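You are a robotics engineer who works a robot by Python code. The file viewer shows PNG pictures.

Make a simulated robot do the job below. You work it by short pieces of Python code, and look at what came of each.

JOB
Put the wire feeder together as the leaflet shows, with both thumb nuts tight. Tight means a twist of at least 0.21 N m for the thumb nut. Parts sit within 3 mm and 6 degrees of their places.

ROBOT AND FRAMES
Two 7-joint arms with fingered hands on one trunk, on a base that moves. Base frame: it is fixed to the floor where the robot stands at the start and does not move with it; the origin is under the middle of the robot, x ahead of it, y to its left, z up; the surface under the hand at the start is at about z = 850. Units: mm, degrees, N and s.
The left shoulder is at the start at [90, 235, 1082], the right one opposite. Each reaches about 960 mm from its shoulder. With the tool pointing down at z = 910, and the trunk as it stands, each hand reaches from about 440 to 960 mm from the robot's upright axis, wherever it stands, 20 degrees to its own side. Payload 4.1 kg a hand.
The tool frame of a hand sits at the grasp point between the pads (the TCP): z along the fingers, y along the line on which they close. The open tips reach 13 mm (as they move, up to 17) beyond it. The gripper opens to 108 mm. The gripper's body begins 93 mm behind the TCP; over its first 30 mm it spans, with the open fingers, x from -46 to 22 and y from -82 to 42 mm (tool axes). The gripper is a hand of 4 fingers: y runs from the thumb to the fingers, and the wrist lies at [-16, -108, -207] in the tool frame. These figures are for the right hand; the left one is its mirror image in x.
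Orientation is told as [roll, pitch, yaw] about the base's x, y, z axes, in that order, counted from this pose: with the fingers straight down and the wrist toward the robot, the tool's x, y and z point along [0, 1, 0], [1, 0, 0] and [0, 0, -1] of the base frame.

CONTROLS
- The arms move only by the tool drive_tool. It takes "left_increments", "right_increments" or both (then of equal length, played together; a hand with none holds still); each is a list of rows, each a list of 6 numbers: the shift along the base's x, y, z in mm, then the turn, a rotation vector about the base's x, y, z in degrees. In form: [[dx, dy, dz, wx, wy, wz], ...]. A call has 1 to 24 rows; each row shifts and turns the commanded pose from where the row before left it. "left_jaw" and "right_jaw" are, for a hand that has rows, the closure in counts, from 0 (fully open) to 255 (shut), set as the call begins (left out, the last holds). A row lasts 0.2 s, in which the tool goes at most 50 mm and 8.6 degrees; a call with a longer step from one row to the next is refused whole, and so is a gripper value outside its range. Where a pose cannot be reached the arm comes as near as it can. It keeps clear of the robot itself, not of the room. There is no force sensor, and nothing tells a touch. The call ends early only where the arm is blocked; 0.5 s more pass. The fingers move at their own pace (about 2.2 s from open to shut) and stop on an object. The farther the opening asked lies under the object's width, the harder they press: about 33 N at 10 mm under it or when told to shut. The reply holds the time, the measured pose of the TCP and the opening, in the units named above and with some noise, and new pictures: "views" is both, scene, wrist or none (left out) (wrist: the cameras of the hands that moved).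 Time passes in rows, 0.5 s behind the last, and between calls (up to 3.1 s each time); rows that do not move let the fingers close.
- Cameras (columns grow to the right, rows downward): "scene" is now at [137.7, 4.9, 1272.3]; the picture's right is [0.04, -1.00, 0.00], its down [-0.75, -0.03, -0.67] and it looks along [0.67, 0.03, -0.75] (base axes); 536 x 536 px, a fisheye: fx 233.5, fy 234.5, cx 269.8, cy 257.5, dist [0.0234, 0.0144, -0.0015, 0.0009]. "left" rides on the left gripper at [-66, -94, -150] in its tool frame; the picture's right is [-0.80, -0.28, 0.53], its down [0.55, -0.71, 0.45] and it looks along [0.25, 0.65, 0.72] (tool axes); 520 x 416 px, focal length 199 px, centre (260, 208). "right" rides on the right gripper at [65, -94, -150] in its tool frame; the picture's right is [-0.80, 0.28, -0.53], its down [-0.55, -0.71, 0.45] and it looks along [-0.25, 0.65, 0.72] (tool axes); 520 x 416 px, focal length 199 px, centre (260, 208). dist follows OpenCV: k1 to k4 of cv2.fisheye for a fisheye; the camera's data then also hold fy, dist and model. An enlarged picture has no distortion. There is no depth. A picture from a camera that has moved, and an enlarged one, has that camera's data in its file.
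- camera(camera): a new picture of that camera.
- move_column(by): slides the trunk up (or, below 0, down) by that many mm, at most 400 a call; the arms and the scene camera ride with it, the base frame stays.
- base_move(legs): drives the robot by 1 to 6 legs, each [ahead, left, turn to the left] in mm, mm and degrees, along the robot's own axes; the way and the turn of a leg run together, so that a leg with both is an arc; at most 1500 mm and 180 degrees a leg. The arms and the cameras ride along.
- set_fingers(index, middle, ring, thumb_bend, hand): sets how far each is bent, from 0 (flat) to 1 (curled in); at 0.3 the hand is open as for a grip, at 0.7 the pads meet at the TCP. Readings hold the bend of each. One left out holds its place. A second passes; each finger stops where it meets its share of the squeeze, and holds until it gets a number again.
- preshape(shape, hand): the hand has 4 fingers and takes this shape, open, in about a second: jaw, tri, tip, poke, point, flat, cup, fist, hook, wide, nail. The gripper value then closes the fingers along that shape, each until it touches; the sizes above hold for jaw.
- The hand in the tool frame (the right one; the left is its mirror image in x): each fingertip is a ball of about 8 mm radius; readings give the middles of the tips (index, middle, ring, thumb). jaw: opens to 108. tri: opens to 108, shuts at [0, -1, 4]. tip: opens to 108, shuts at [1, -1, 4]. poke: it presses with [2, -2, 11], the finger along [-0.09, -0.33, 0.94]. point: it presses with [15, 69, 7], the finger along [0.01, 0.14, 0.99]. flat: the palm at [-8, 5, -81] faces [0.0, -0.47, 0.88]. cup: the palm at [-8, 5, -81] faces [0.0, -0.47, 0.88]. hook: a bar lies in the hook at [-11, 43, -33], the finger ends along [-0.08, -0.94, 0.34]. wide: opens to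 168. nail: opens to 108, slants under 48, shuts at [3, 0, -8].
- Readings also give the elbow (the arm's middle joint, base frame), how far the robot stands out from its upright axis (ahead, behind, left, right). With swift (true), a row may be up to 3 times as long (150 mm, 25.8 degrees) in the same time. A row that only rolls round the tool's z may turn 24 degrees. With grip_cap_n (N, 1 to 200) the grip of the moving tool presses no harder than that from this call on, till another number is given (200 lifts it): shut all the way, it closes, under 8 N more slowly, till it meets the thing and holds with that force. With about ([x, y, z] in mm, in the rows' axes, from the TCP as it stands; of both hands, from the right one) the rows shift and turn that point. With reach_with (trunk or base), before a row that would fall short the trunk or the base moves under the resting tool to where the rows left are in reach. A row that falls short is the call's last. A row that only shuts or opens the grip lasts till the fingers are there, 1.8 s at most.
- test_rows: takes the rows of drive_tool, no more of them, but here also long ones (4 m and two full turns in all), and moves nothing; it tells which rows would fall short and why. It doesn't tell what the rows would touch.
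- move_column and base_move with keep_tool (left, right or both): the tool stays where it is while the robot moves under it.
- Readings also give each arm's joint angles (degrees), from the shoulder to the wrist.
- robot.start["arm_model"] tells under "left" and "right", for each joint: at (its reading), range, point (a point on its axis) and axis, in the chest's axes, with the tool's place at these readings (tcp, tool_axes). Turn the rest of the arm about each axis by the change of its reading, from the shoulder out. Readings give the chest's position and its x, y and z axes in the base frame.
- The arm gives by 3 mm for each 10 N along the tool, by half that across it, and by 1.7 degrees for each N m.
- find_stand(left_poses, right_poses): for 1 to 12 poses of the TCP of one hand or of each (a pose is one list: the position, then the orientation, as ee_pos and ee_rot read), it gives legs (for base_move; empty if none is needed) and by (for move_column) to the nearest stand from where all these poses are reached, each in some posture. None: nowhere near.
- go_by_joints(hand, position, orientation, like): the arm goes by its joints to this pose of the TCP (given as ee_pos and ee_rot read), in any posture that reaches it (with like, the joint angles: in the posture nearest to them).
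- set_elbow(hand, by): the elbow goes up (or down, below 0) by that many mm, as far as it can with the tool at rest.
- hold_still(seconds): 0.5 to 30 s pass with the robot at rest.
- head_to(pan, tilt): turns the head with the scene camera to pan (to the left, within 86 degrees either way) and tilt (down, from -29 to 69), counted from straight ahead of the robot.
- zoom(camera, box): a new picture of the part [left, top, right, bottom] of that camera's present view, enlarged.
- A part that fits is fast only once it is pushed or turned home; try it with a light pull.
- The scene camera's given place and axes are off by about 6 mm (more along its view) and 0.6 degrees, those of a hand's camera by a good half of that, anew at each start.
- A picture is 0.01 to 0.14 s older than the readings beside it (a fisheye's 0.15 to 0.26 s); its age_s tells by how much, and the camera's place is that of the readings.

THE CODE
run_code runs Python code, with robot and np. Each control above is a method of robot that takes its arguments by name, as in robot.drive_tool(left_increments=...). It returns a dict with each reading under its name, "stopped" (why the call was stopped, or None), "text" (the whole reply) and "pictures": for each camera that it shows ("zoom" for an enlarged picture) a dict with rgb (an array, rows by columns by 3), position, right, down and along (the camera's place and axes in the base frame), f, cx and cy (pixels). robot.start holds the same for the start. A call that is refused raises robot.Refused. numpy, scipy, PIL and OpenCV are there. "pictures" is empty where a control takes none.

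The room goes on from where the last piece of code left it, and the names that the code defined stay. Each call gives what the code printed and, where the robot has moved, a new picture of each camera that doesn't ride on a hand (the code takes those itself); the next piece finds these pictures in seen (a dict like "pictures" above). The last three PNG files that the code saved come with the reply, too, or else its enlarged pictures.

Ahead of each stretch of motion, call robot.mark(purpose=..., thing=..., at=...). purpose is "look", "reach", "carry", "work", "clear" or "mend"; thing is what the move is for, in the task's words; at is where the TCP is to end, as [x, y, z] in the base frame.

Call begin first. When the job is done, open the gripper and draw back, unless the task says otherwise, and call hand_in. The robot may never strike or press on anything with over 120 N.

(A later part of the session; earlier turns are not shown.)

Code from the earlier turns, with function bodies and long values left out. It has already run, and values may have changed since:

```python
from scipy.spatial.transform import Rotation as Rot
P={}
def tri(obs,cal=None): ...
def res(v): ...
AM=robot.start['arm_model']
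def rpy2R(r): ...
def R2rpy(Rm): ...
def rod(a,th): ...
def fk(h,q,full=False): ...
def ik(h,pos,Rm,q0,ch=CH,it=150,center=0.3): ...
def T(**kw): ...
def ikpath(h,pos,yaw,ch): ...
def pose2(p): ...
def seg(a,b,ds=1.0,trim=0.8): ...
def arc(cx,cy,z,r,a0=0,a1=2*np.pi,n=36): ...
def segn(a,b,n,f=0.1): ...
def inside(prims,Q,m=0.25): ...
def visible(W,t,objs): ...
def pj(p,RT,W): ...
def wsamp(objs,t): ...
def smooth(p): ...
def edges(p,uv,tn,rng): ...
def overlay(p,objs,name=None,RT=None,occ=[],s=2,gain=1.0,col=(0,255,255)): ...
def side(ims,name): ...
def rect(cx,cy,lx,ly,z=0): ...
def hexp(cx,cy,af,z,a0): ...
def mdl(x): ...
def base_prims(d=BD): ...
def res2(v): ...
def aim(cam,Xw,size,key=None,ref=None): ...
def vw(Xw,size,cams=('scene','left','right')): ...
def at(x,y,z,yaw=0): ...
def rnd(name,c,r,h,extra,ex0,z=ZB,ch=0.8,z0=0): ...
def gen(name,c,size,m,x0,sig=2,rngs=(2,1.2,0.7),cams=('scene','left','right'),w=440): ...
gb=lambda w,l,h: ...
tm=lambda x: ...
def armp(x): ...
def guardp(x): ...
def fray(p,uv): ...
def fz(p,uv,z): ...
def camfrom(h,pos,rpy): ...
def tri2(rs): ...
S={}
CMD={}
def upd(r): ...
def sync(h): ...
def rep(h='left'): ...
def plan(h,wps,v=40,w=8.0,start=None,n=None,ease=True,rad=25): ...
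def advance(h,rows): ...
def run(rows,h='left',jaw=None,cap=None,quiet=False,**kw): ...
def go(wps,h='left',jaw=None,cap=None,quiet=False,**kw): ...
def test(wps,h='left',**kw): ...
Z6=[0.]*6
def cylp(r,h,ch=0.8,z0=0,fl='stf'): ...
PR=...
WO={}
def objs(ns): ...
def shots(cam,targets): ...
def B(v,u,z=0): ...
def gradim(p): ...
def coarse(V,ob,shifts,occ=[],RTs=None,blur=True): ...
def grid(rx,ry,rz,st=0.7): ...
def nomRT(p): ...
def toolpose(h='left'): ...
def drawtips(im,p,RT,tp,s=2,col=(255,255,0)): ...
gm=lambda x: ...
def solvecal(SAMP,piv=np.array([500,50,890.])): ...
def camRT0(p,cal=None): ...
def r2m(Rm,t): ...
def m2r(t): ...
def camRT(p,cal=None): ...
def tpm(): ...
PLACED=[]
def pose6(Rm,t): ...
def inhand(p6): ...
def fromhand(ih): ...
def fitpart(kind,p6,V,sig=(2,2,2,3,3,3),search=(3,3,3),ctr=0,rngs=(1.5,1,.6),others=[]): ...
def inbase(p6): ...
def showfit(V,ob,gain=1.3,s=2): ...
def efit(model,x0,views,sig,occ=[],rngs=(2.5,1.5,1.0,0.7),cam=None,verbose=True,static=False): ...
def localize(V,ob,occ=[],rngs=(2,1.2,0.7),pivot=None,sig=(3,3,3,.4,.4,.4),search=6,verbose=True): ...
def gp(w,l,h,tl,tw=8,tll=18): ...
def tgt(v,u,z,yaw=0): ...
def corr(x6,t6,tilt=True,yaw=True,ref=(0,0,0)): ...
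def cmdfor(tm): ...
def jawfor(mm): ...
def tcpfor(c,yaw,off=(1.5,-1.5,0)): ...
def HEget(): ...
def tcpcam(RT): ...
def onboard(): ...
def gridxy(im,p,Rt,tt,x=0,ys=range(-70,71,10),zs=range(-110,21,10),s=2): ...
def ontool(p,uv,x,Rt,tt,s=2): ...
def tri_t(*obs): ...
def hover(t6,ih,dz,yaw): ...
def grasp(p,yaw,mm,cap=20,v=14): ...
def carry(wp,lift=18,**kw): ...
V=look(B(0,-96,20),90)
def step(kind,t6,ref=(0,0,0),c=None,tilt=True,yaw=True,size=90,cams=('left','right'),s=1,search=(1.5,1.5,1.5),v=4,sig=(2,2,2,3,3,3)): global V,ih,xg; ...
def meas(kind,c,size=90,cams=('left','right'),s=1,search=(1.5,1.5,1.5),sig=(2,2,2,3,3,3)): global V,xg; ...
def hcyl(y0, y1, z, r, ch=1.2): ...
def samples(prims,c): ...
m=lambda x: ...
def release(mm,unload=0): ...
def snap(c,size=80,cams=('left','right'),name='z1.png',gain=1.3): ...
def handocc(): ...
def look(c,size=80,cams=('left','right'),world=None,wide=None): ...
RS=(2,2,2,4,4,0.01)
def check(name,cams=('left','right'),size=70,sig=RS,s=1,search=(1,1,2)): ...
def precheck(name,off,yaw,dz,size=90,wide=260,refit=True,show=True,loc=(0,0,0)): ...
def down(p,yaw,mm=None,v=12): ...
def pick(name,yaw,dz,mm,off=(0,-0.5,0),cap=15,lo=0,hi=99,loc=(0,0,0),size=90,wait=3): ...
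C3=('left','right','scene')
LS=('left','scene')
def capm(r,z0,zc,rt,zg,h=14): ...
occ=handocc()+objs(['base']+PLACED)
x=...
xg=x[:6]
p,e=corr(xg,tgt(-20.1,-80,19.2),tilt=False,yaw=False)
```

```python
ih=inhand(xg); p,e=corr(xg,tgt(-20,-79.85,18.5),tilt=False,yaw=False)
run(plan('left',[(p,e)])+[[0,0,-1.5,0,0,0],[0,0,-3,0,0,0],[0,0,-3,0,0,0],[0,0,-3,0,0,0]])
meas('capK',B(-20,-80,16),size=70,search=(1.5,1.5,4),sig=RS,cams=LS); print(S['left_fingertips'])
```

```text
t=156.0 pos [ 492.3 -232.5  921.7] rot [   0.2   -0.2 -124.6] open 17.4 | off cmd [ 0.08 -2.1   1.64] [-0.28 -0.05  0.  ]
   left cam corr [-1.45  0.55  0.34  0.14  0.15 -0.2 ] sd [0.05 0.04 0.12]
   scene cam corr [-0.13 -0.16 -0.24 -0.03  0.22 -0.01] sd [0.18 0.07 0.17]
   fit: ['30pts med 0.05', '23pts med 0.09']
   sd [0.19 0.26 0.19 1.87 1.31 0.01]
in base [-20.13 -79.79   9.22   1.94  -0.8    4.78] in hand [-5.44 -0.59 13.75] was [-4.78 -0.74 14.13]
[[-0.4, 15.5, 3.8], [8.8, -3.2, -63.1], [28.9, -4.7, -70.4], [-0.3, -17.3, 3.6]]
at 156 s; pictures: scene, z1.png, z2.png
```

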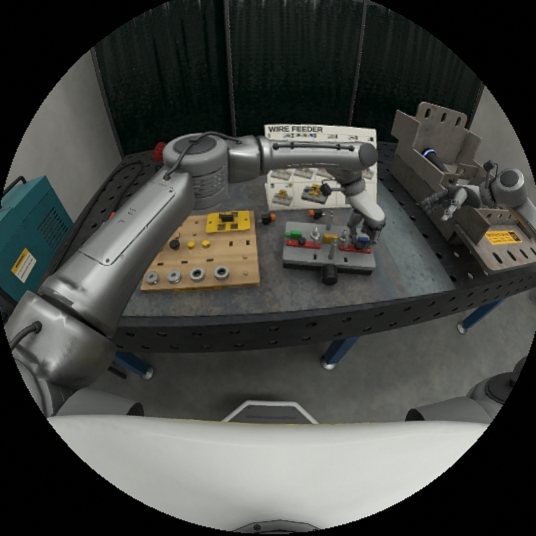

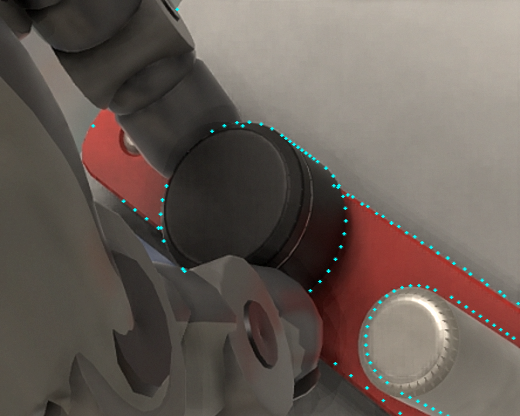

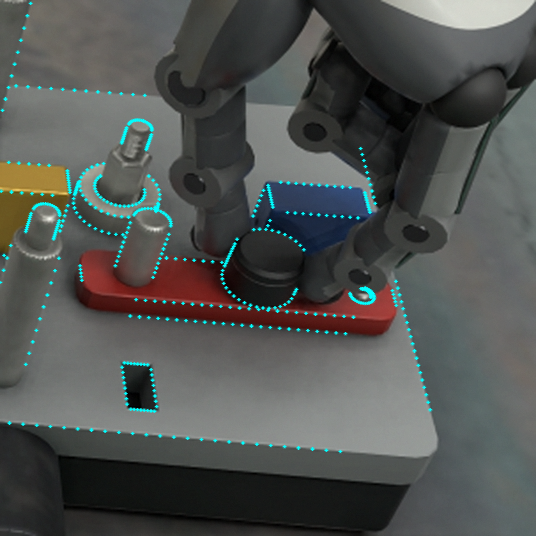

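```python
robot.mark(purpose='work',thing='black cap',at=(np.array(S['left_ee_pos'])-[0,0,1]).tolist())
ih=inhand(xg)
run([[0,0,-2.7,0,0,0],[0,0,-2.7,0,0,0],Z6])
meas('capK',B(-20,-80,16),size=70,search=(1,1,2),sig=RS,cams=LS)
if inbase(xg)[2]<8.7:
    run([[0,0,3.6,0,0,0],[0,0,2.8,0,0,0],Z6])
    meas('capK',B(-20,-80,16),size=70,search=(1,1,2),sig=RS,cams=LS); print(S['left_fingertips'])
```

```text
t=157.1 pos [ 492.5 -232.4  920.5] rot [   0.3   -0.1 -124.6] open 17.5 | off cmd [ 0.28 -2.    5.84] [-0.25 -0.19  0.  ]
   left cam corr [-0.41  0.91 -1.14  0.23  0.24 -0.2 ] sd [0.05 0.04 0.13]
   scene cam corr [-0.17 -0.24 -0.06 -0.03  0.23 -0.01] sd [0.18 0.07 0.17]
   fit: ['31pts med 0.03', '17pts med 0.06']
   sd [0.19 0.27 0.21 2.02 1.37 0.01]
in base [-20.15 -79.52   9.27   2.82  -0.36   4.78] in hand [-5.71 -0.6  12.49] was [-5.44 -0.59 13.75]
at 157 s; pictures: scene, z1.png, z2.png
```

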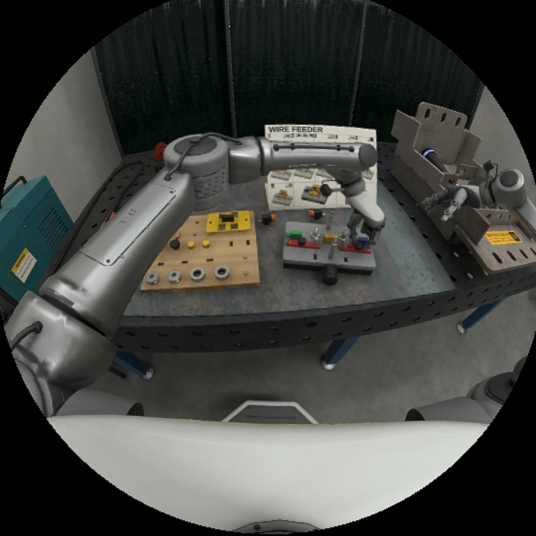

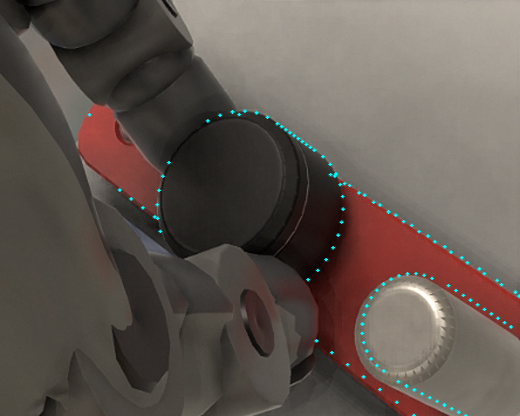

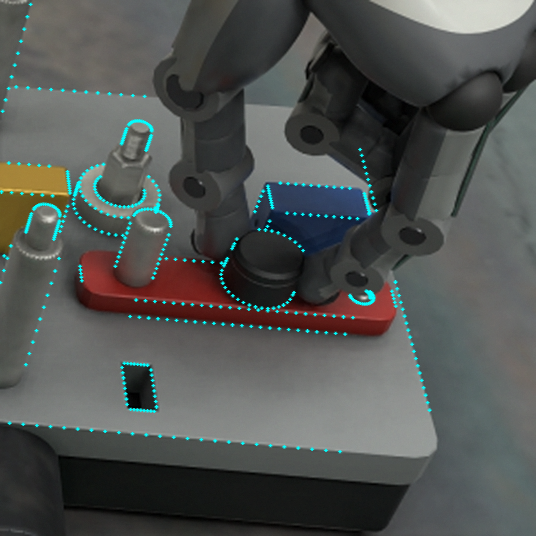

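```python
V=look(B(-20,80,16),70,C3); PLACED.remove('capKL'); x=fitpart('capK',WO['capKL'][1],V,search=(1,1,2),sig=(.3,.3,2,.5,.5,.01)); print('left cap',inbase(x)); PLACED.append('capKL')
side([overlay(p,[(PR['capK'],pose2(x))],s=1,gain=1.6) for p in V],'z1.png')
V=look(B(-20,-80,16),70,C3); x=fitpart('capK',tgt(-20,-80,9),[V[0],V[2]],search=(0,0,2),sig=(.3,.3,2,.5,.5,.01)); print('right cap',inbase(x))
side([overlay(p,[(PR['capK'],pose2(x))],s=1,gain=1.6) for p in V],'z2.png')
```

```text
left cam corr [ 0.1   0.88 -0.61  0.24  0.24 -0.18] sd [0.07 0.03 0.14]
   right cam corr [-0.19  1.11 -0.48 -0.01  0.01  0.1 ] sd [0.16 0.37 0.29]
   scene cam corr [-0.16 -0.23 -0.26 -0.06  0.22  0.01] sd [0.19 0.06 0.2 ]
   fit: ['10pts med 0.15', '-', '29pts med 0.04']
   sd [0.21 0.09 0.26 0.46 0.49 0.01]
left cap [-20.25  80.14   8.45   0.05   0.03  -0.  ]
   left cam corr [-0.41  0.92 -1.14  0.23  0.24 -0.2 ] sd [0.05 0.04 0.13]
   right cam corr [ 0.34  1.31 -0.85  0.07 -0.04  0.21] sd [0.1  0.35 0.43]
   scene cam corr [-0.15 -0.25 -0.08 -0.03  0.22 -0.01] sd [0.18 0.07 0.17]
   fit: ['22pts med 0.05', '22pts med 0.12']
   sd [0.12 0.14 0.21 0.48 0.47 0.01]
right cap [-20.14 -79.96   9.1    0.08  -0.07   0.  ]
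at 157 s; pictures: z1.png, z2.png
```

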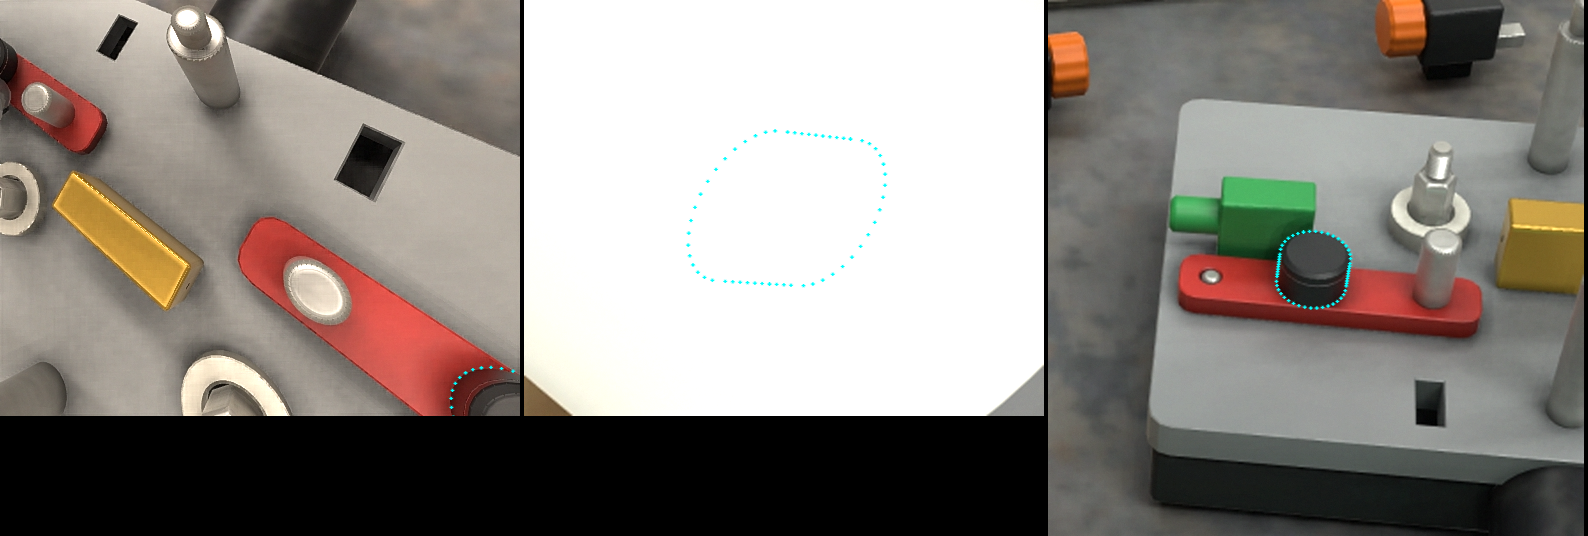

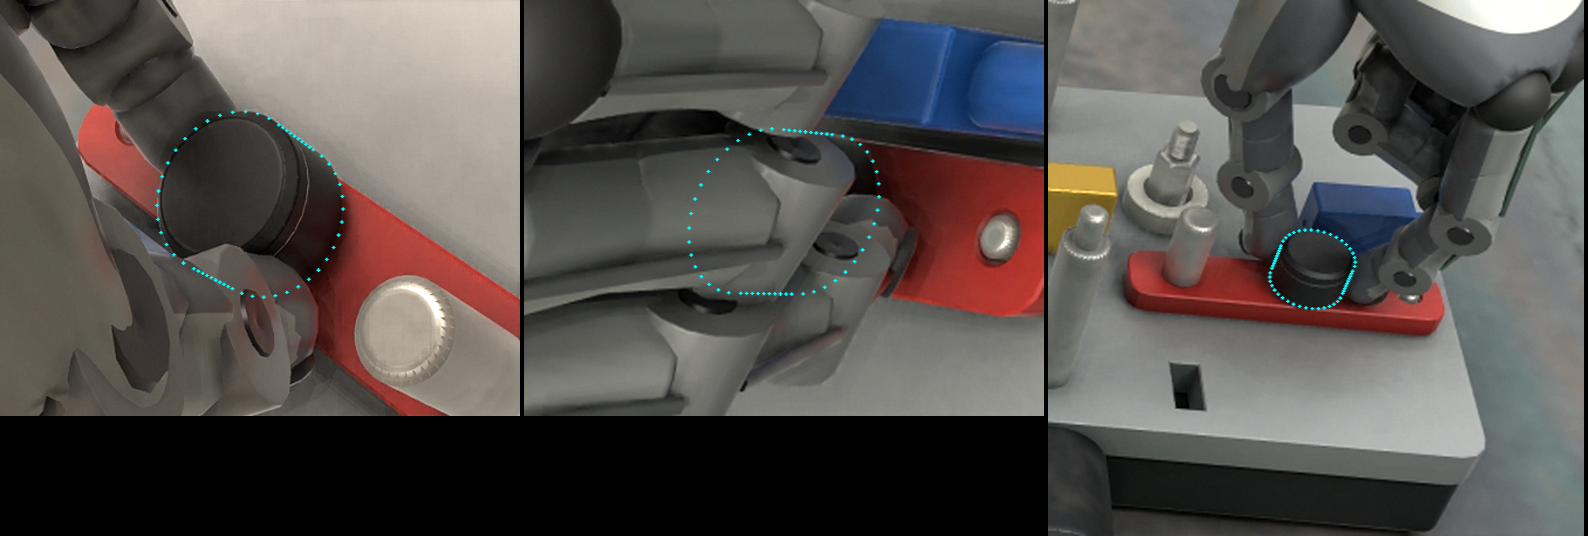

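```python
robot.mark(purpose='mend',thing='black cap',at=(np.array(S['left_ee_pos'])+[0,0,2]).tolist())
run([[0,0,3.5,0,0,0]],quiet=True)
run([Z6,[0,0,4,0,0,0]],jaw=jawfor(28),cap=200); print(S['left_fingertips'])
run([Z6,Z6],jaw=255,cap=18); print(S['left_fingertips'])
ih=inhand(x); print(ih[1])
robot.mark(purpose='work',thing='black cap',at=(np.array(S['left_ee_pos'])-[0,0,1]).tolist())
run([[0,0,-3,0,0,0],[0,0,-3,0,0,0],Z6])
V=look(B(-20,-80,16),70,LS); x=fitpart('capK',tgt(-20,-80,8.7),V,search=(0,0,2),sig=(.3,.3,2,.5,.5,.01)); print('right cap',inbase(x),inhand(x)[1])
side([overlay(p,[(PR['capK'],pose2(x))],s=1,gain=1.6) for p in V],'z2.png')
```

```text
t=159.6 pos [ 493.4 -231.   921.9] rot [   0.2   -0.2 -124.6] open 27.7 | off cmd [ 1.18 -0.6  -0.26] [-0.28 -0.05  0.  ]
[[0.5, 22.2, 3.1], [9.4, -5.6, -56.1], [26.7, -7.3, -64.3], [1.4, -21.6, 2.7]]
t=161.3 pos [ 493.1 -231.9  922.2] rot [   0.2   -0.2 -124.6] open 17.0 | off cmd [ 0.88 -1.5   0.04] [-0.28 -0.05  0.  ]
[[-1.5, 15.0, 3.9], [9.4, -3.6, -59.8], [27.0, -6.7, -68.2], [0.1, -15.9, 1.6]]
[-5.68  0.5  14.37]
t=162.4 pos [ 493.2 -233.3  921.7] rot [   0.3   -0.3 -124.6] open 17.0 | off cmd [ 0.98 -2.9   5.54] [-0.42 -0.08  0.  ]
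   left cam corr [-1.82  1.32 -1.83  0.14  0.13 -0.05] sd [0.05 0.04 0.12]
   scene cam corr [-0.15 -0.31 -0.18 -0.03  0.22 -0.01] sd [0.18 0.07 0.17]
   fit: ['29pts med 0.02', '16pts med 0.09']
   sd [0.11 0.15 0.23 0.48 0.47 0.01]
right cap [-20.01 -79.95   9.13  -0.     0.04   0.  ] [-6.47 -0.69 13.82]
at 162 s; pictures: scene, z2.png
```

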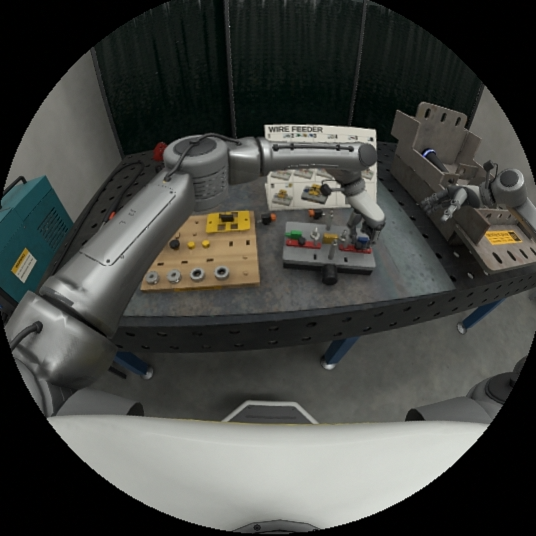

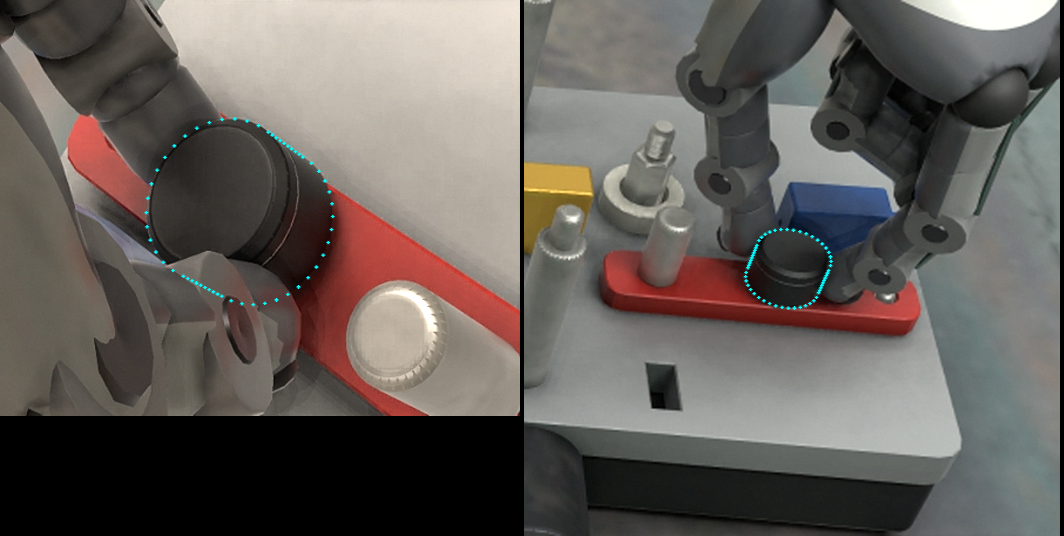

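```python
run([[0,0,4,0,0,0],[0,0,3.6,0,0,0],Z6])
V=look(B(-20,-80,16),70,LS); x=fitpart('capK',tgt(-20,-80,9.5),V,search=(0,0,3),sig=(.3,.3,2,.5,.5,.01)); print('right cap',inbase(x),inhand(x)[1], tcpcam(V[0]['RT'])[1]-B(-20,-80,0))
side([overlay(p,[(PR['capK'],pose2(x))],s=1,gain=1.6) for p in V],'z2.png')
```

```text
t=163.5 pos [ 495.3 -232.7  923.3] rot [   0.4   -0.3 -124.5] open 16.1 | off cmd [ 3.08 -2.3  -0.46] [-0.47 -0.16  0.1 ]
   left cam corr [-1.45  0.35 -0.97  0.17  0.19 -0.2 ] sd [0.04 0.05 0.13]
   scene cam corr [-0.43  0.1   0.17 -0.04  0.19 -0.02] sd [0.19 0.07 0.19]
   fit: ['28pts med 0.03', '19pts med 0.09']
   sd [0.11 0.14 0.2  0.48 0.47 0.01]
right cap [-20.05 -79.91   9.19  -0.01   0.     0.  ] [-7.95  0.96 15.34] [ 3.74 -1.11 25.07]
at 164 s; pictures: scene, z2.png
```

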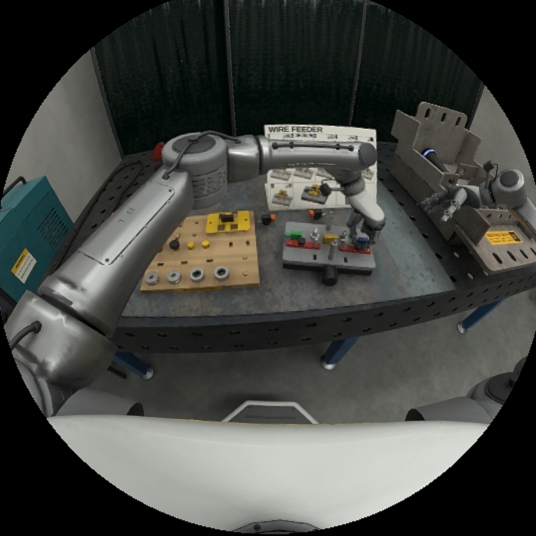

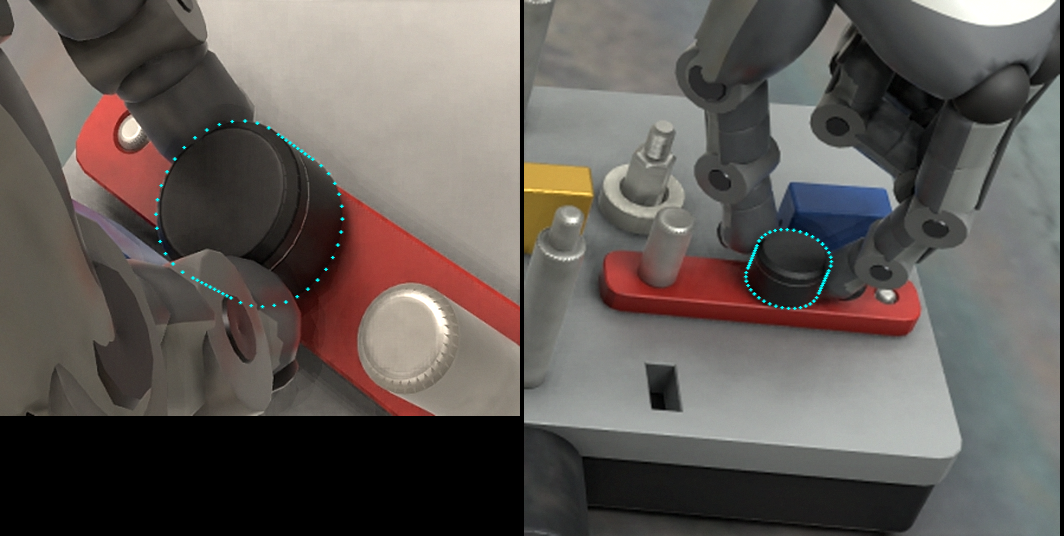

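```python
robot.mark(purpose='work',thing='black cap',at=B(-15,-72,36).tolist())
run([Z6],jaw=jawfor(29),cap=200,quiet=True); print(S['left_opening'])
V=look(B(-20,-80,16),70,('left',)); Rt,tt=tcpcam(V[0]['RT']); print(tt-B(-20,-80,0))
want=tcpfor(B(-20,-80,22+14.6+3),-124.6,(-0.7,8.5,0)); d=want-tt; print(d)
c=CMD['left'][0]
go([(c+[0,0,d[2]],-124.6)],v=10,quiet=True)
run([[d[0]/2,d[1]/2,0,0,0,0]]*2+[Z6],jaw=255); print(S['left_fingertips'])
V=look(B(-20,-80,22),70,LS); Rt,tt=tcpcam(V[0]['RT']); print('index tip in base',inbase(np.r_[tt+Rt@S['left_fingertips'][0],0,0,0])[:3])
side([overlay(p,[],s=1,gain=1.6) for p in V],'z2.png')
```

```text
29.6
   left cam corr [-0.95  1.7  -0.64  0.16  0.13 -0.18] sd [0.04 0.04 0.12]
[ 0.86  0.71 26.43]
[ 4.54  5.89 13.17]
t=167.6 pos [ 496.2 -225.   938.4] rot [   0.2    0.  -124.7] open 0.0 | off cmd [-0.56 -0.48  1.46] [-0.11 -0.16 -0.1 ]
[[-1.8, 6.9, 4.8], [8.8, -4.4, -51.5], [26.0, -7.9, -59.7], [-1.5, -11.8, 3.8]]
   left cam corr [-1.69  1.49  0.46  0.19  0.27 -0.06] sd [0.04 0.04 0.12]
   scene cam corr [-0.12 -0.21 -0.2  -0.02  0.22 -0.01] sd [0.18 0.07 0.17]
index tip in base [-19.73 -78.05  35.75]
at 168 s; pictures: scene, z2.png
```

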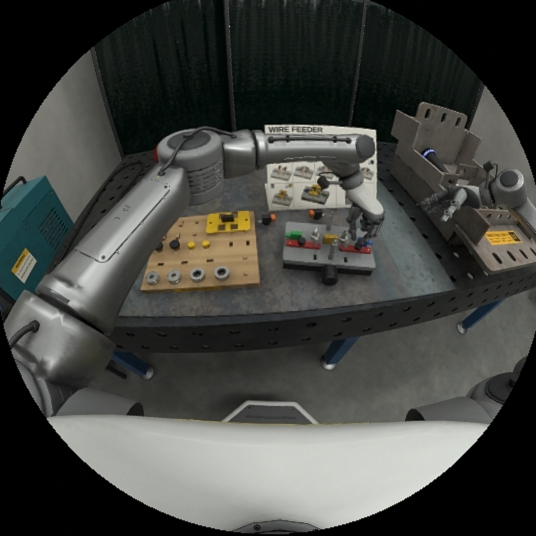

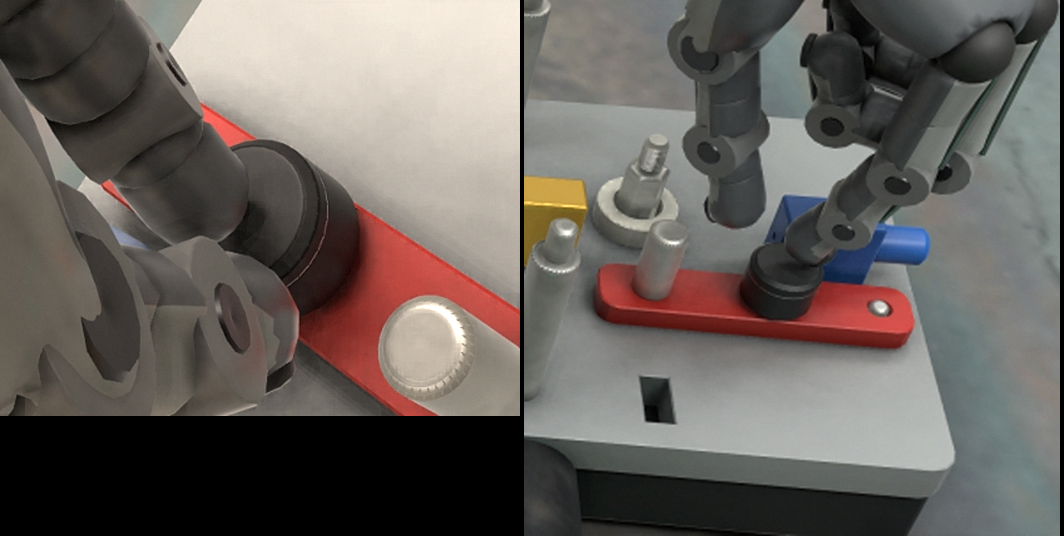

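```python
run([[0,0,-3,0,0,0],[0,0,-4,0,0,0],[0,0,-3.5,0,0,0],Z6]); print(S['left_fingertips'])
V=look(B(-20,-80,16),70,LS); x=fitpart('capK',tgt(-20,-80,8.7),V,search=(0,0,2),sig=(.3,.3,2,.5,.5,.01)); print('right cap',inbase(x))
Rt,tt=tcpcam(V[0]['RT']); print('index tip in base',inbase(np.r_[tt+Rt@S['left_fingertips'][0],0,0,0])[:3])
side([overlay(p,[(PR['capK'],pose2(x))],s=1,gain=1.6) for p in V],'z2.png')
```

```text
t=168.9 pos [ 496.8 -226.9  937. ] rot [   0.3   -0.5 -124.5] open 0.0 | off cmd [ 0.04 -2.38 10.56] [-0.58  0.04  0.1 ]
[[-4.4, 1.8, 2.9], [8.6, -3.2, -58.8], [27.4, -7.2, -66.7], [-0.5, -8.1, 5.0]]
   left cam corr [-1.9   1.52 -0.25  0.27  0.27 -0.16] sd [0.04 0.04 0.13]
   scene cam corr [-0.62  0.15  0.2  -0.06  0.19 -0.01] sd [0.17 0.07 0.16]
   fit: ['30pts med 0.03', '13pts med 0.09']
   sd [0.1  0.15 0.24 0.48 0.47 0.01]
right cap [-19.99 -79.98   9.1    0.01   0.03  -0.  ]
index tip in base [-19.1  -73.72  34.45]
at 169 s; pictures: scene, z2.png
```

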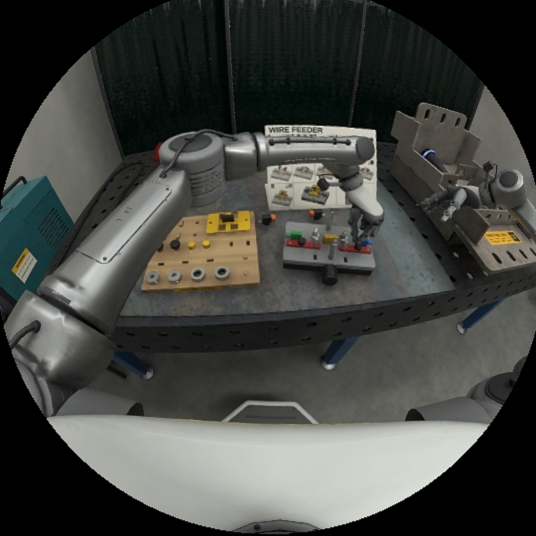

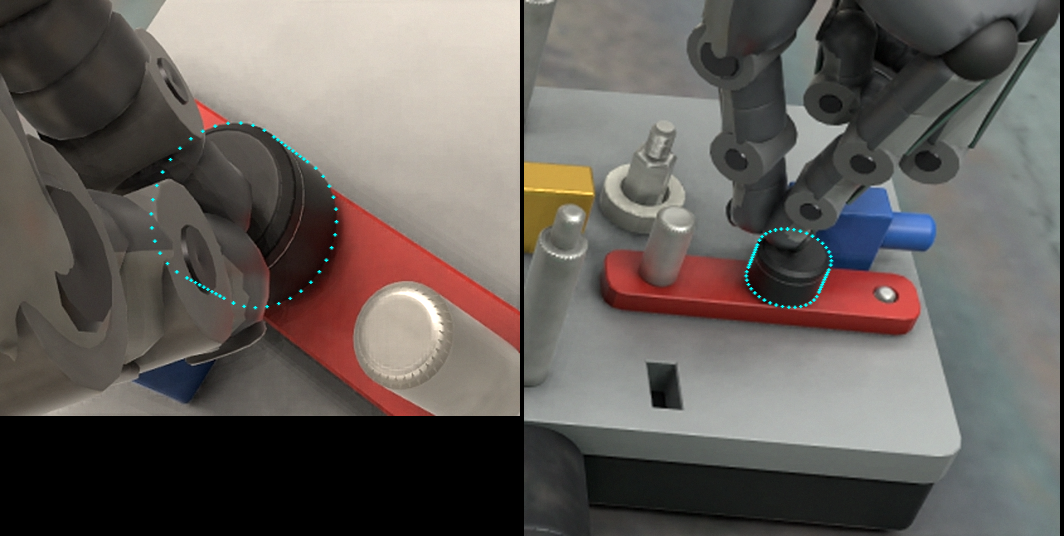

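```python
CHN=np.array(S['chest position'])
def leanR(yaw,lean): return rpy2R([0,0,yaw])@Rot.from_euler('y',lean,degrees=True).as_matrix()   # lean>0: the hand's body goes to the tool's -x side
def ikto(pos,Rm,q0=None,n=5):
    q=np.array(q0 if q0 is not None else QM,float); p0,R0_=fk('left',q); p0=p0+CHN; e0=R2rpy(R0_); e1=R2rpy(Rm)
    if e1[2]>125: e1[2]-=360
    for f in np.arange(1,n+1)/n: q,e,mg,el=ik('left',p0*(1-f)+f*np.array(pos),rpy2R(e0*(1-f)+f*e1),q,CHN,it=25 if f<1 else 50)
    return f'{mg:.0f}' if e<1 else f'X{e:.0f}'
QM=ik('left',(540,0,980),rpy2R([0,0,-30]),AM['left']['at'],CHN)[0]
for lean in (25,-25):
    print(lean,'T1',ikto((644,33,885),leanR(12.5,lean)),ikto(B(-59,-42,22),leanR(-94.6,lean)),ikto(B(-59,-42,100),leanR(-94.6,lean)),R2rpy(leanR(-94.6,lean)),
      'T2',ikto((681,-138,885),leanR(11.3,lean)),ikto((681,-138,1000),leanR(11.3,lean)),ikto(B(-59,42,22),leanR(85.4,lean)),ikto(B(-59,42,100),leanR(85.4,lean)),R2rpy(leanR(85.4,lean)))
# thumb profile from the last side picture
print(S['left_joint angles'])
```

```text
25 T1 29 31 29 [ 25.    0.  -94.6] T2 X22 X16 8 4 [25.   0.  85.4]
-25 T1 43 36 37 [-25.    0.  -94.6] T2 39 44 X177 0 [-25.    0.   85.4]
[96.2, 9.5, -77.6, 62.2, 127.8, -65.8, -61.6]
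at 169 s; pictures: none, as the robot has not moved
```

```python
def thumbclear(lean,offv,side,op=0,hz=19):
    # thumb inner; part centre at v=-59,u=42*side; contact hz above the plate
    yaw=90*side; Rm=leanR(yaw,lean); tcp=np.array([-59+offv,42*side,hz])-Rm@np.array([0,-1,3.5])
    tip=np.array([0,-16.1-op,3]); pts=[(tip,8),(tip+[0,-10.4,-20.5],10),(tip+[2,-14+op*.3,-36],10.5),(tip+[3,-22+op*.6,-51],13),(np.array([0,-45,-75]),20),(np.array([0,-40,-100]),22)]
    best=99
    for (a,ra),(b,rb) in zip(pts,pts[1:]):
        for f in np.linspace(0,1,12):
            w=tcp+Rm@(a*(1-f)+b*f); r=ra*(1-f)+rb*f; h=np.hypot(w[0]+58,w[1])
            for rp,zt in ((7,58),(4,68)): best=min(best,np.hypot(max(h-rp,0),max(w[2]-zt,0))-r)
    return best
for lean,offv in ((0,0),(12,5),(15,5),(15,7),(18,5),(20,3)):
    print(lean,offv,'left slot clear',round(thumbclear(lean,offv,1),1),round(thumbclear(lean,offv,1,3.5),1),'T2',ikto((681,-143,885),leanR(11.3,lean)),ikto((681,-143,990),leanR(11.3,lean)),ikto(B(-59,42,22),leanR(85.4,lean)),ikto(B(-59,42,100),leanR(85.4,lean)))
for lean,offv in ((25,-3),(20,-4),(-25,3),(-20,4)): print(lean,offv,'right slot clear',round(thumbclear(lean,offv,-1),1),round(thumbclear(lean,offv,-1,3.5),1))
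```

```text
0 0 left slot clear -9.7 -10.7 T2 29 33 7 10
12 5 left slot clear -4.0 -4.8 T2 18 23 16 17
15 5 left slot clear -2.1 -3.3 T2 13 19 18 14
15 7 left slot clear -0.6 -1.6 T2 13 19 18 14
18 5 left slot clear -0.6 -1.6 T2 X4 13 15 11
20 3 left slot clear -1.1 -2.1 T2 X11 X5 13 9
25 -3 right slot clear 3.5 1.3
20 -4 right slot clear 1.4 0.5
-25 3 right slot clear 2.8 -0.1
-20 4 right slot clear 2.4 -0.5
at 169 s; pictures: none, as the robot has not moved
```

```python
Rt,tt=tcpcam(look.all['left'][0]['RT'])
c=tt+Rt@[0,-28,-35]
a=shots('left',[(c,110)])[0]; a['RT']=look.all['left'][0]['RT']
b=shots('scene',[(c,110)])[0]; b['RT']=look.all['scene'][0]['RT']
overlay(a,[],'z1.png',gain=1.6); overlay(b,[],'z2.png',gain=1.6); print(S['left_fingertips'],Rt.T@(b['RT'][1]-tt))
```

```text
[[-4.4, 1.8, 2.9], [8.6, -3.2, -58.8], [27.4, -7.2, -66.7], [-0.5, -8.1, 5.0]] [-498.14   70.54 -422.46]
at 169 s; pictures: z1.png, z2.png
```

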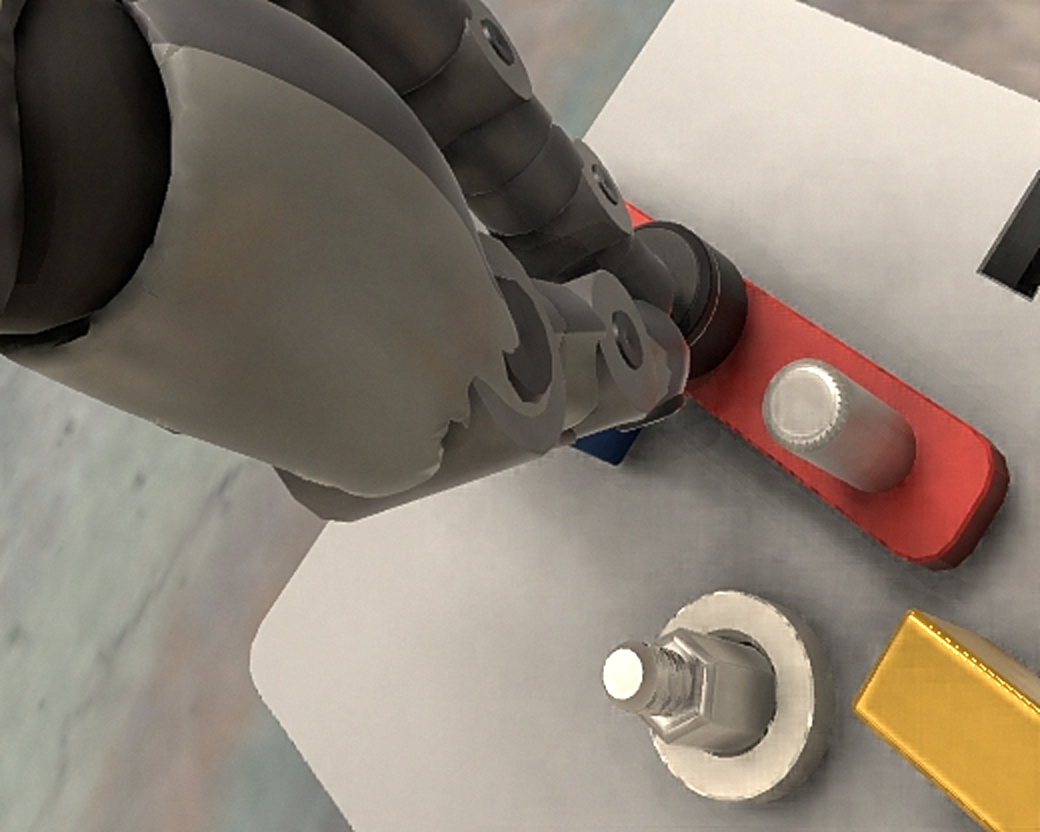

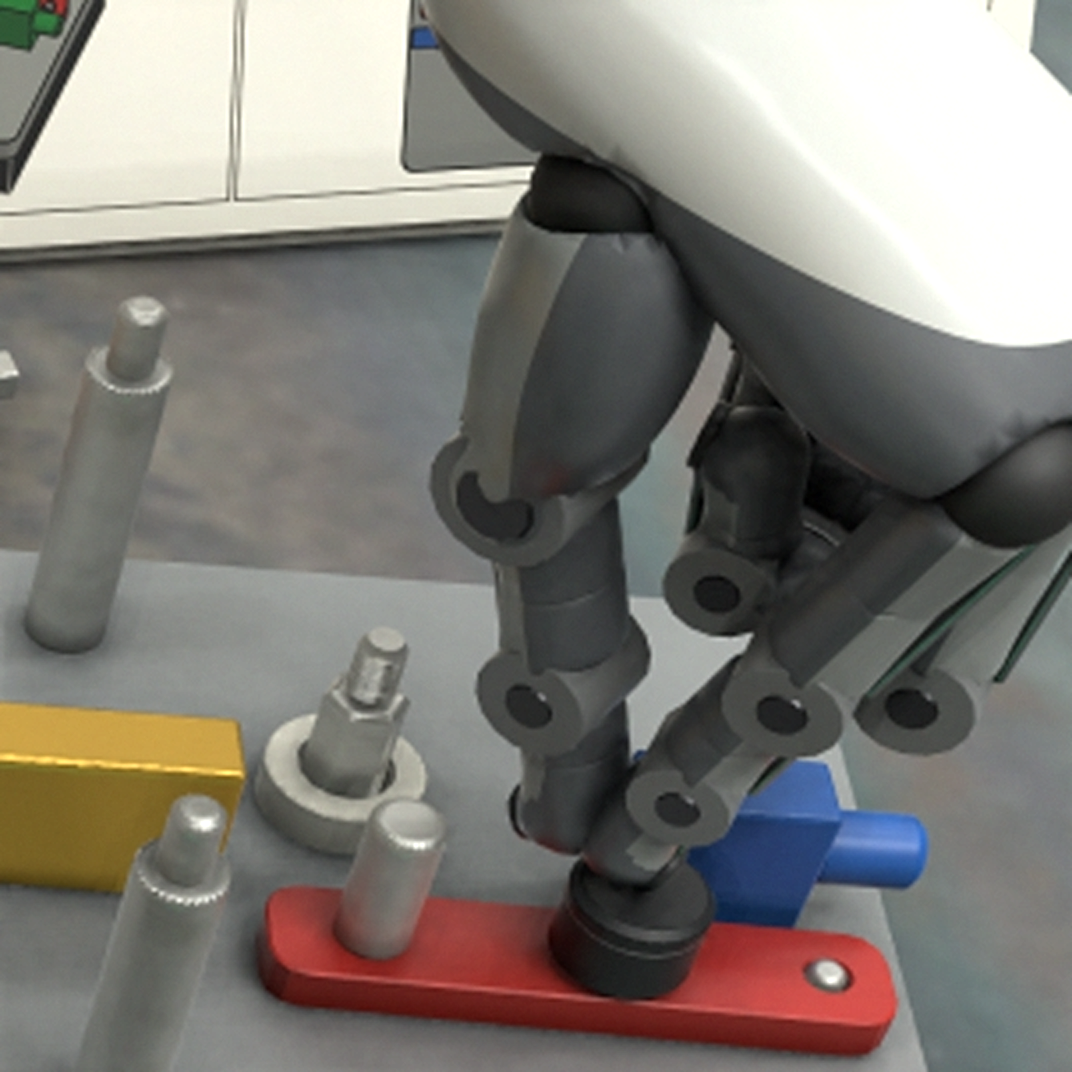

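```python
print('MCP cap',tri_t((a,(521,338)),(b,(495,505))),'IP cap',tri_t((a,(626,340)),(b,(529,705))),'DIP',tri_t((a,(604,182)),(b,(676,807))),'PIP',tri_t((a,(497,42)),(b,(783,712))))
print('MCP back near/far', tri_t((a,(545,452)),(b,(431,475))))
for uv,x in [((431,475),-9),((472,330),-5),((500,225),-5),((477,690),-9),((497,570),-5)]: print(uv,ontool(b,uv,x,Rt,tt))
for uv,y in [((330,521),-42),((545,452),-42)]:
    Rm,t=a['RT']; d=Rt.T@Rm@np.array([(uv[0]/2-a['cx'])/a['f'],(uv[1]/2-a['cy'])/a['f'],1]); o=Rt.T@(t-tt); print(o+d*(y-o[1])/d[1])
```

```text
MCP cap [-13.15 -30.31 -50.84] IP cap [ -9.32 -16.8  -16.65] DIP [-12.23   8.45 -12.13] PIP [-15.    17.13 -37.65]
MCP back near/far [-11.27 -40.97 -49.72]
(431, 475) [ -9.   -41.34 -48.21]
(472, 330) [ -5.   -43.04 -71.08]
(500, 225) [ -5.   -43.79 -88.75]
(477, 690) [ -9.   -24.99 -14.8 ]
(497, 570) [ -5.   -28.8  -33.69]
[  5.02 -42.   -60.74]
[-12.3  -42.   -51.31]
at 169 s; pictures: none, as the robot has not moved
```

```python
def tenm(w,l,h,kz,kr,py,pw,pz0,pz1): return gp(w,l,h,11.8,7.7,17.9)+[('hcyl',-l/2-1.5,-l/2-10,kz,kr),('obox',-7.5,7.5,-l/2-12.5,-l/2,kz-8,kz+8),('box',-pw/2,pw/2,l/2,py,pz0,pz1)]
m=lambda x:[(tenm(*x[8:]),at(*x[:4])),(tenm(*x[8:]),at(*x[4:8]))]
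VV=[P['s_t'],P['r_p3'],P['l_p3']]
x=efit(m,[643.7,33.1,861.6,12.5,681.15,-138.06,861.6,191.3,19.2,29.8,26.2,15,11,28,8,2,6],VV,[1,1,.5,2]*2+[.5,.5,.7,2,1,2,1,2,2],rngs=(2.5,1.5,1,.7)); print(x)
side([overlay(p,m(x),s=1,gain=1.5) for p in VV],'z1.png')
PR['ten']=tenm(*x[8:]); WO['T1']=('ten',np.r_[x[:3],0,0,x[3]]); WO['T2']=('ten',np.r_[x[4:7],0,0,x[7]])
WO['capKR']=('capK',tgt(-20,-80,9)); PLACED.append('capKR')
TP=np.array([-0.5,-1,3.5])
def tcpR(name,loc,Rm): Rp,tp_=pose2(WO[name][1]); return tp_+Rp@np.array(loc,float)-Rm@TP
R1=leanR(x[3],22); e1=R2rpy(R1); pb=cmdfor(tcpR('T1',(0,-5,20),R1)); print(e1,pb)
c=CMD['left'][0]
wp=[(c+[0,0,72],-120),((590,-50,1005),(10,0,-35)),(pb+[-5,-3,85],e1),(pb+[0,0,30],e1)]
test(wp,v=42,w=8.3,rad=30)
```

```text
fit: ['229pts med 0.10', '183pts med 0.09', '137pts med 0.25']
[ 643.82   33.14  862.61   12.42  681.35 -138.21  862.4   190.49   18.91   29.84   25.06   13.9    11.93   28.23    7.73    0.89    6.19]
[22.    0.   12.42] [643.55  28.48 887.31]
20 every row is in reach
left fingertips at the last pose, as now bent (base frame): [[646.0, 25.0, 914.0], [643.0, 13.0, 976.0], [636.0, 25.0, 991.0], [635.0, 26.0, 915.0]]
at 169 s; pictures: scene, z1.png
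```

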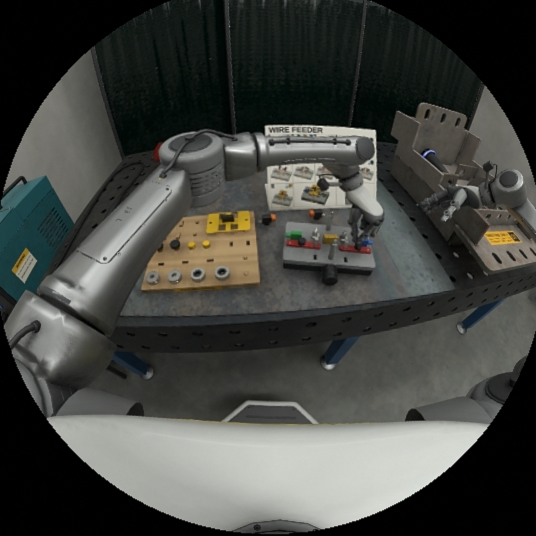

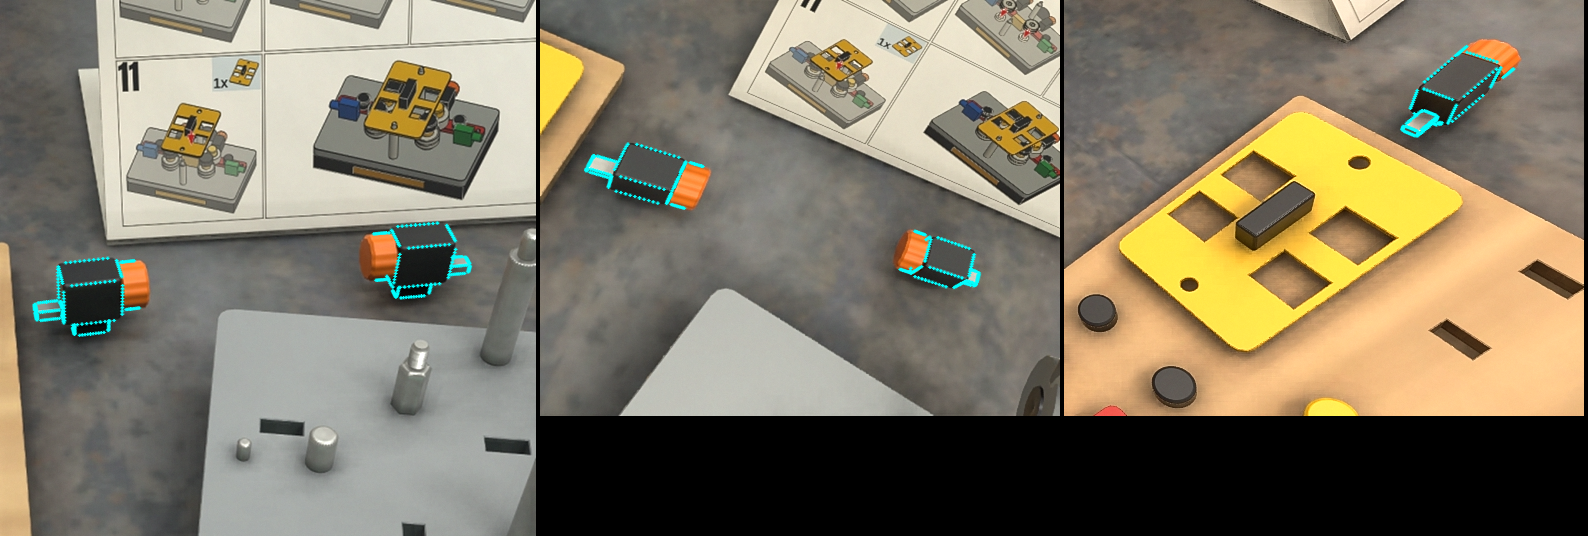

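```python
pb=cmdfor(tcpR('T1',(0,-4,19),R1))
robot.mark(purpose='reach',thing='tensioner',at=pb.tolist())
run([[0,0,6,0,0,0],[0,0,12,0,0,0]],quiet=True)
c=CMD['left'][0]
wp=[(c+[0,0,55],-118),((590,-50,1005),(10,0,-35)),(pb+[-5,-3,85],e1),(pb+[0,0,30],e1)]
run(plan('left',wp,v=42,w=8.3,rad=30)+[Z6],jaw=jawfor(32)); print(S['left_fingertips'])
for nm,u in (('capKL',80),('capKR',-80)):
    PLACED.remove(nm); V=look(B(-20,u,16),70,('right','scene')); x=fitpart('capK',tgt(-20,u,8.5),V,search=(0,0,2),sig=(.5,.5,2,1.5,1.5,.01)); print(nm,inbase(x)); PLACED.append(nm)
    side([overlay(p,[(PR['capK'],pose2(x))],s=1,gain=1.6) for p in V],'z1.png' if u>0 else 'z2.png')
```

```text
t=174.8 pos [642.5  26.6 920.3] rot [22.4  0.  12.3] open 32.9 | off cmd [-0.83 -2.85  3.99] [ 0.39  0.09 -0.12]
[[0.6, 22.7, 4.6], [9.0, -4.4, -50.8], [27.2, -8.2, -58.4], [2.3, -24.6, 3.0]]
   right cam corr [-0.28  1.3  -0.53 -0.01 -0.06  0.08] sd [0.08 0.2  0.16]
   scene cam corr [-0.62 -0.12  0.03 -0.07  0.19 -0.  ] sd [0.18 0.06 0.19]
   fit: ['29pts med 0.12', '31pts med 0.05']
   sd [0.16 0.14 0.12 0.9  1.03 0.01]
capKL [-19.93  80.09   8.2    0.07  -0.    -0.  ]
   right cam corr [-0.07  1.3  -0.56 -0.   -0.07  0.07] sd [0.07 0.2  0.25]
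   scene cam corr [-0.73 -0.09  0.36 -0.04  0.19 -0.01] sd [0.17 0.07 0.16]
   fit: ['30pts med 0.10', '18pts med 0.13']
   sd [0.17 0.17 0.13 1.18 1.06 0.01]
capKR [-20.09 -79.76   9.42  -0.09   0.23  -0.  ]
at 175 s; pictures: scene, z1.png, z2.png
```

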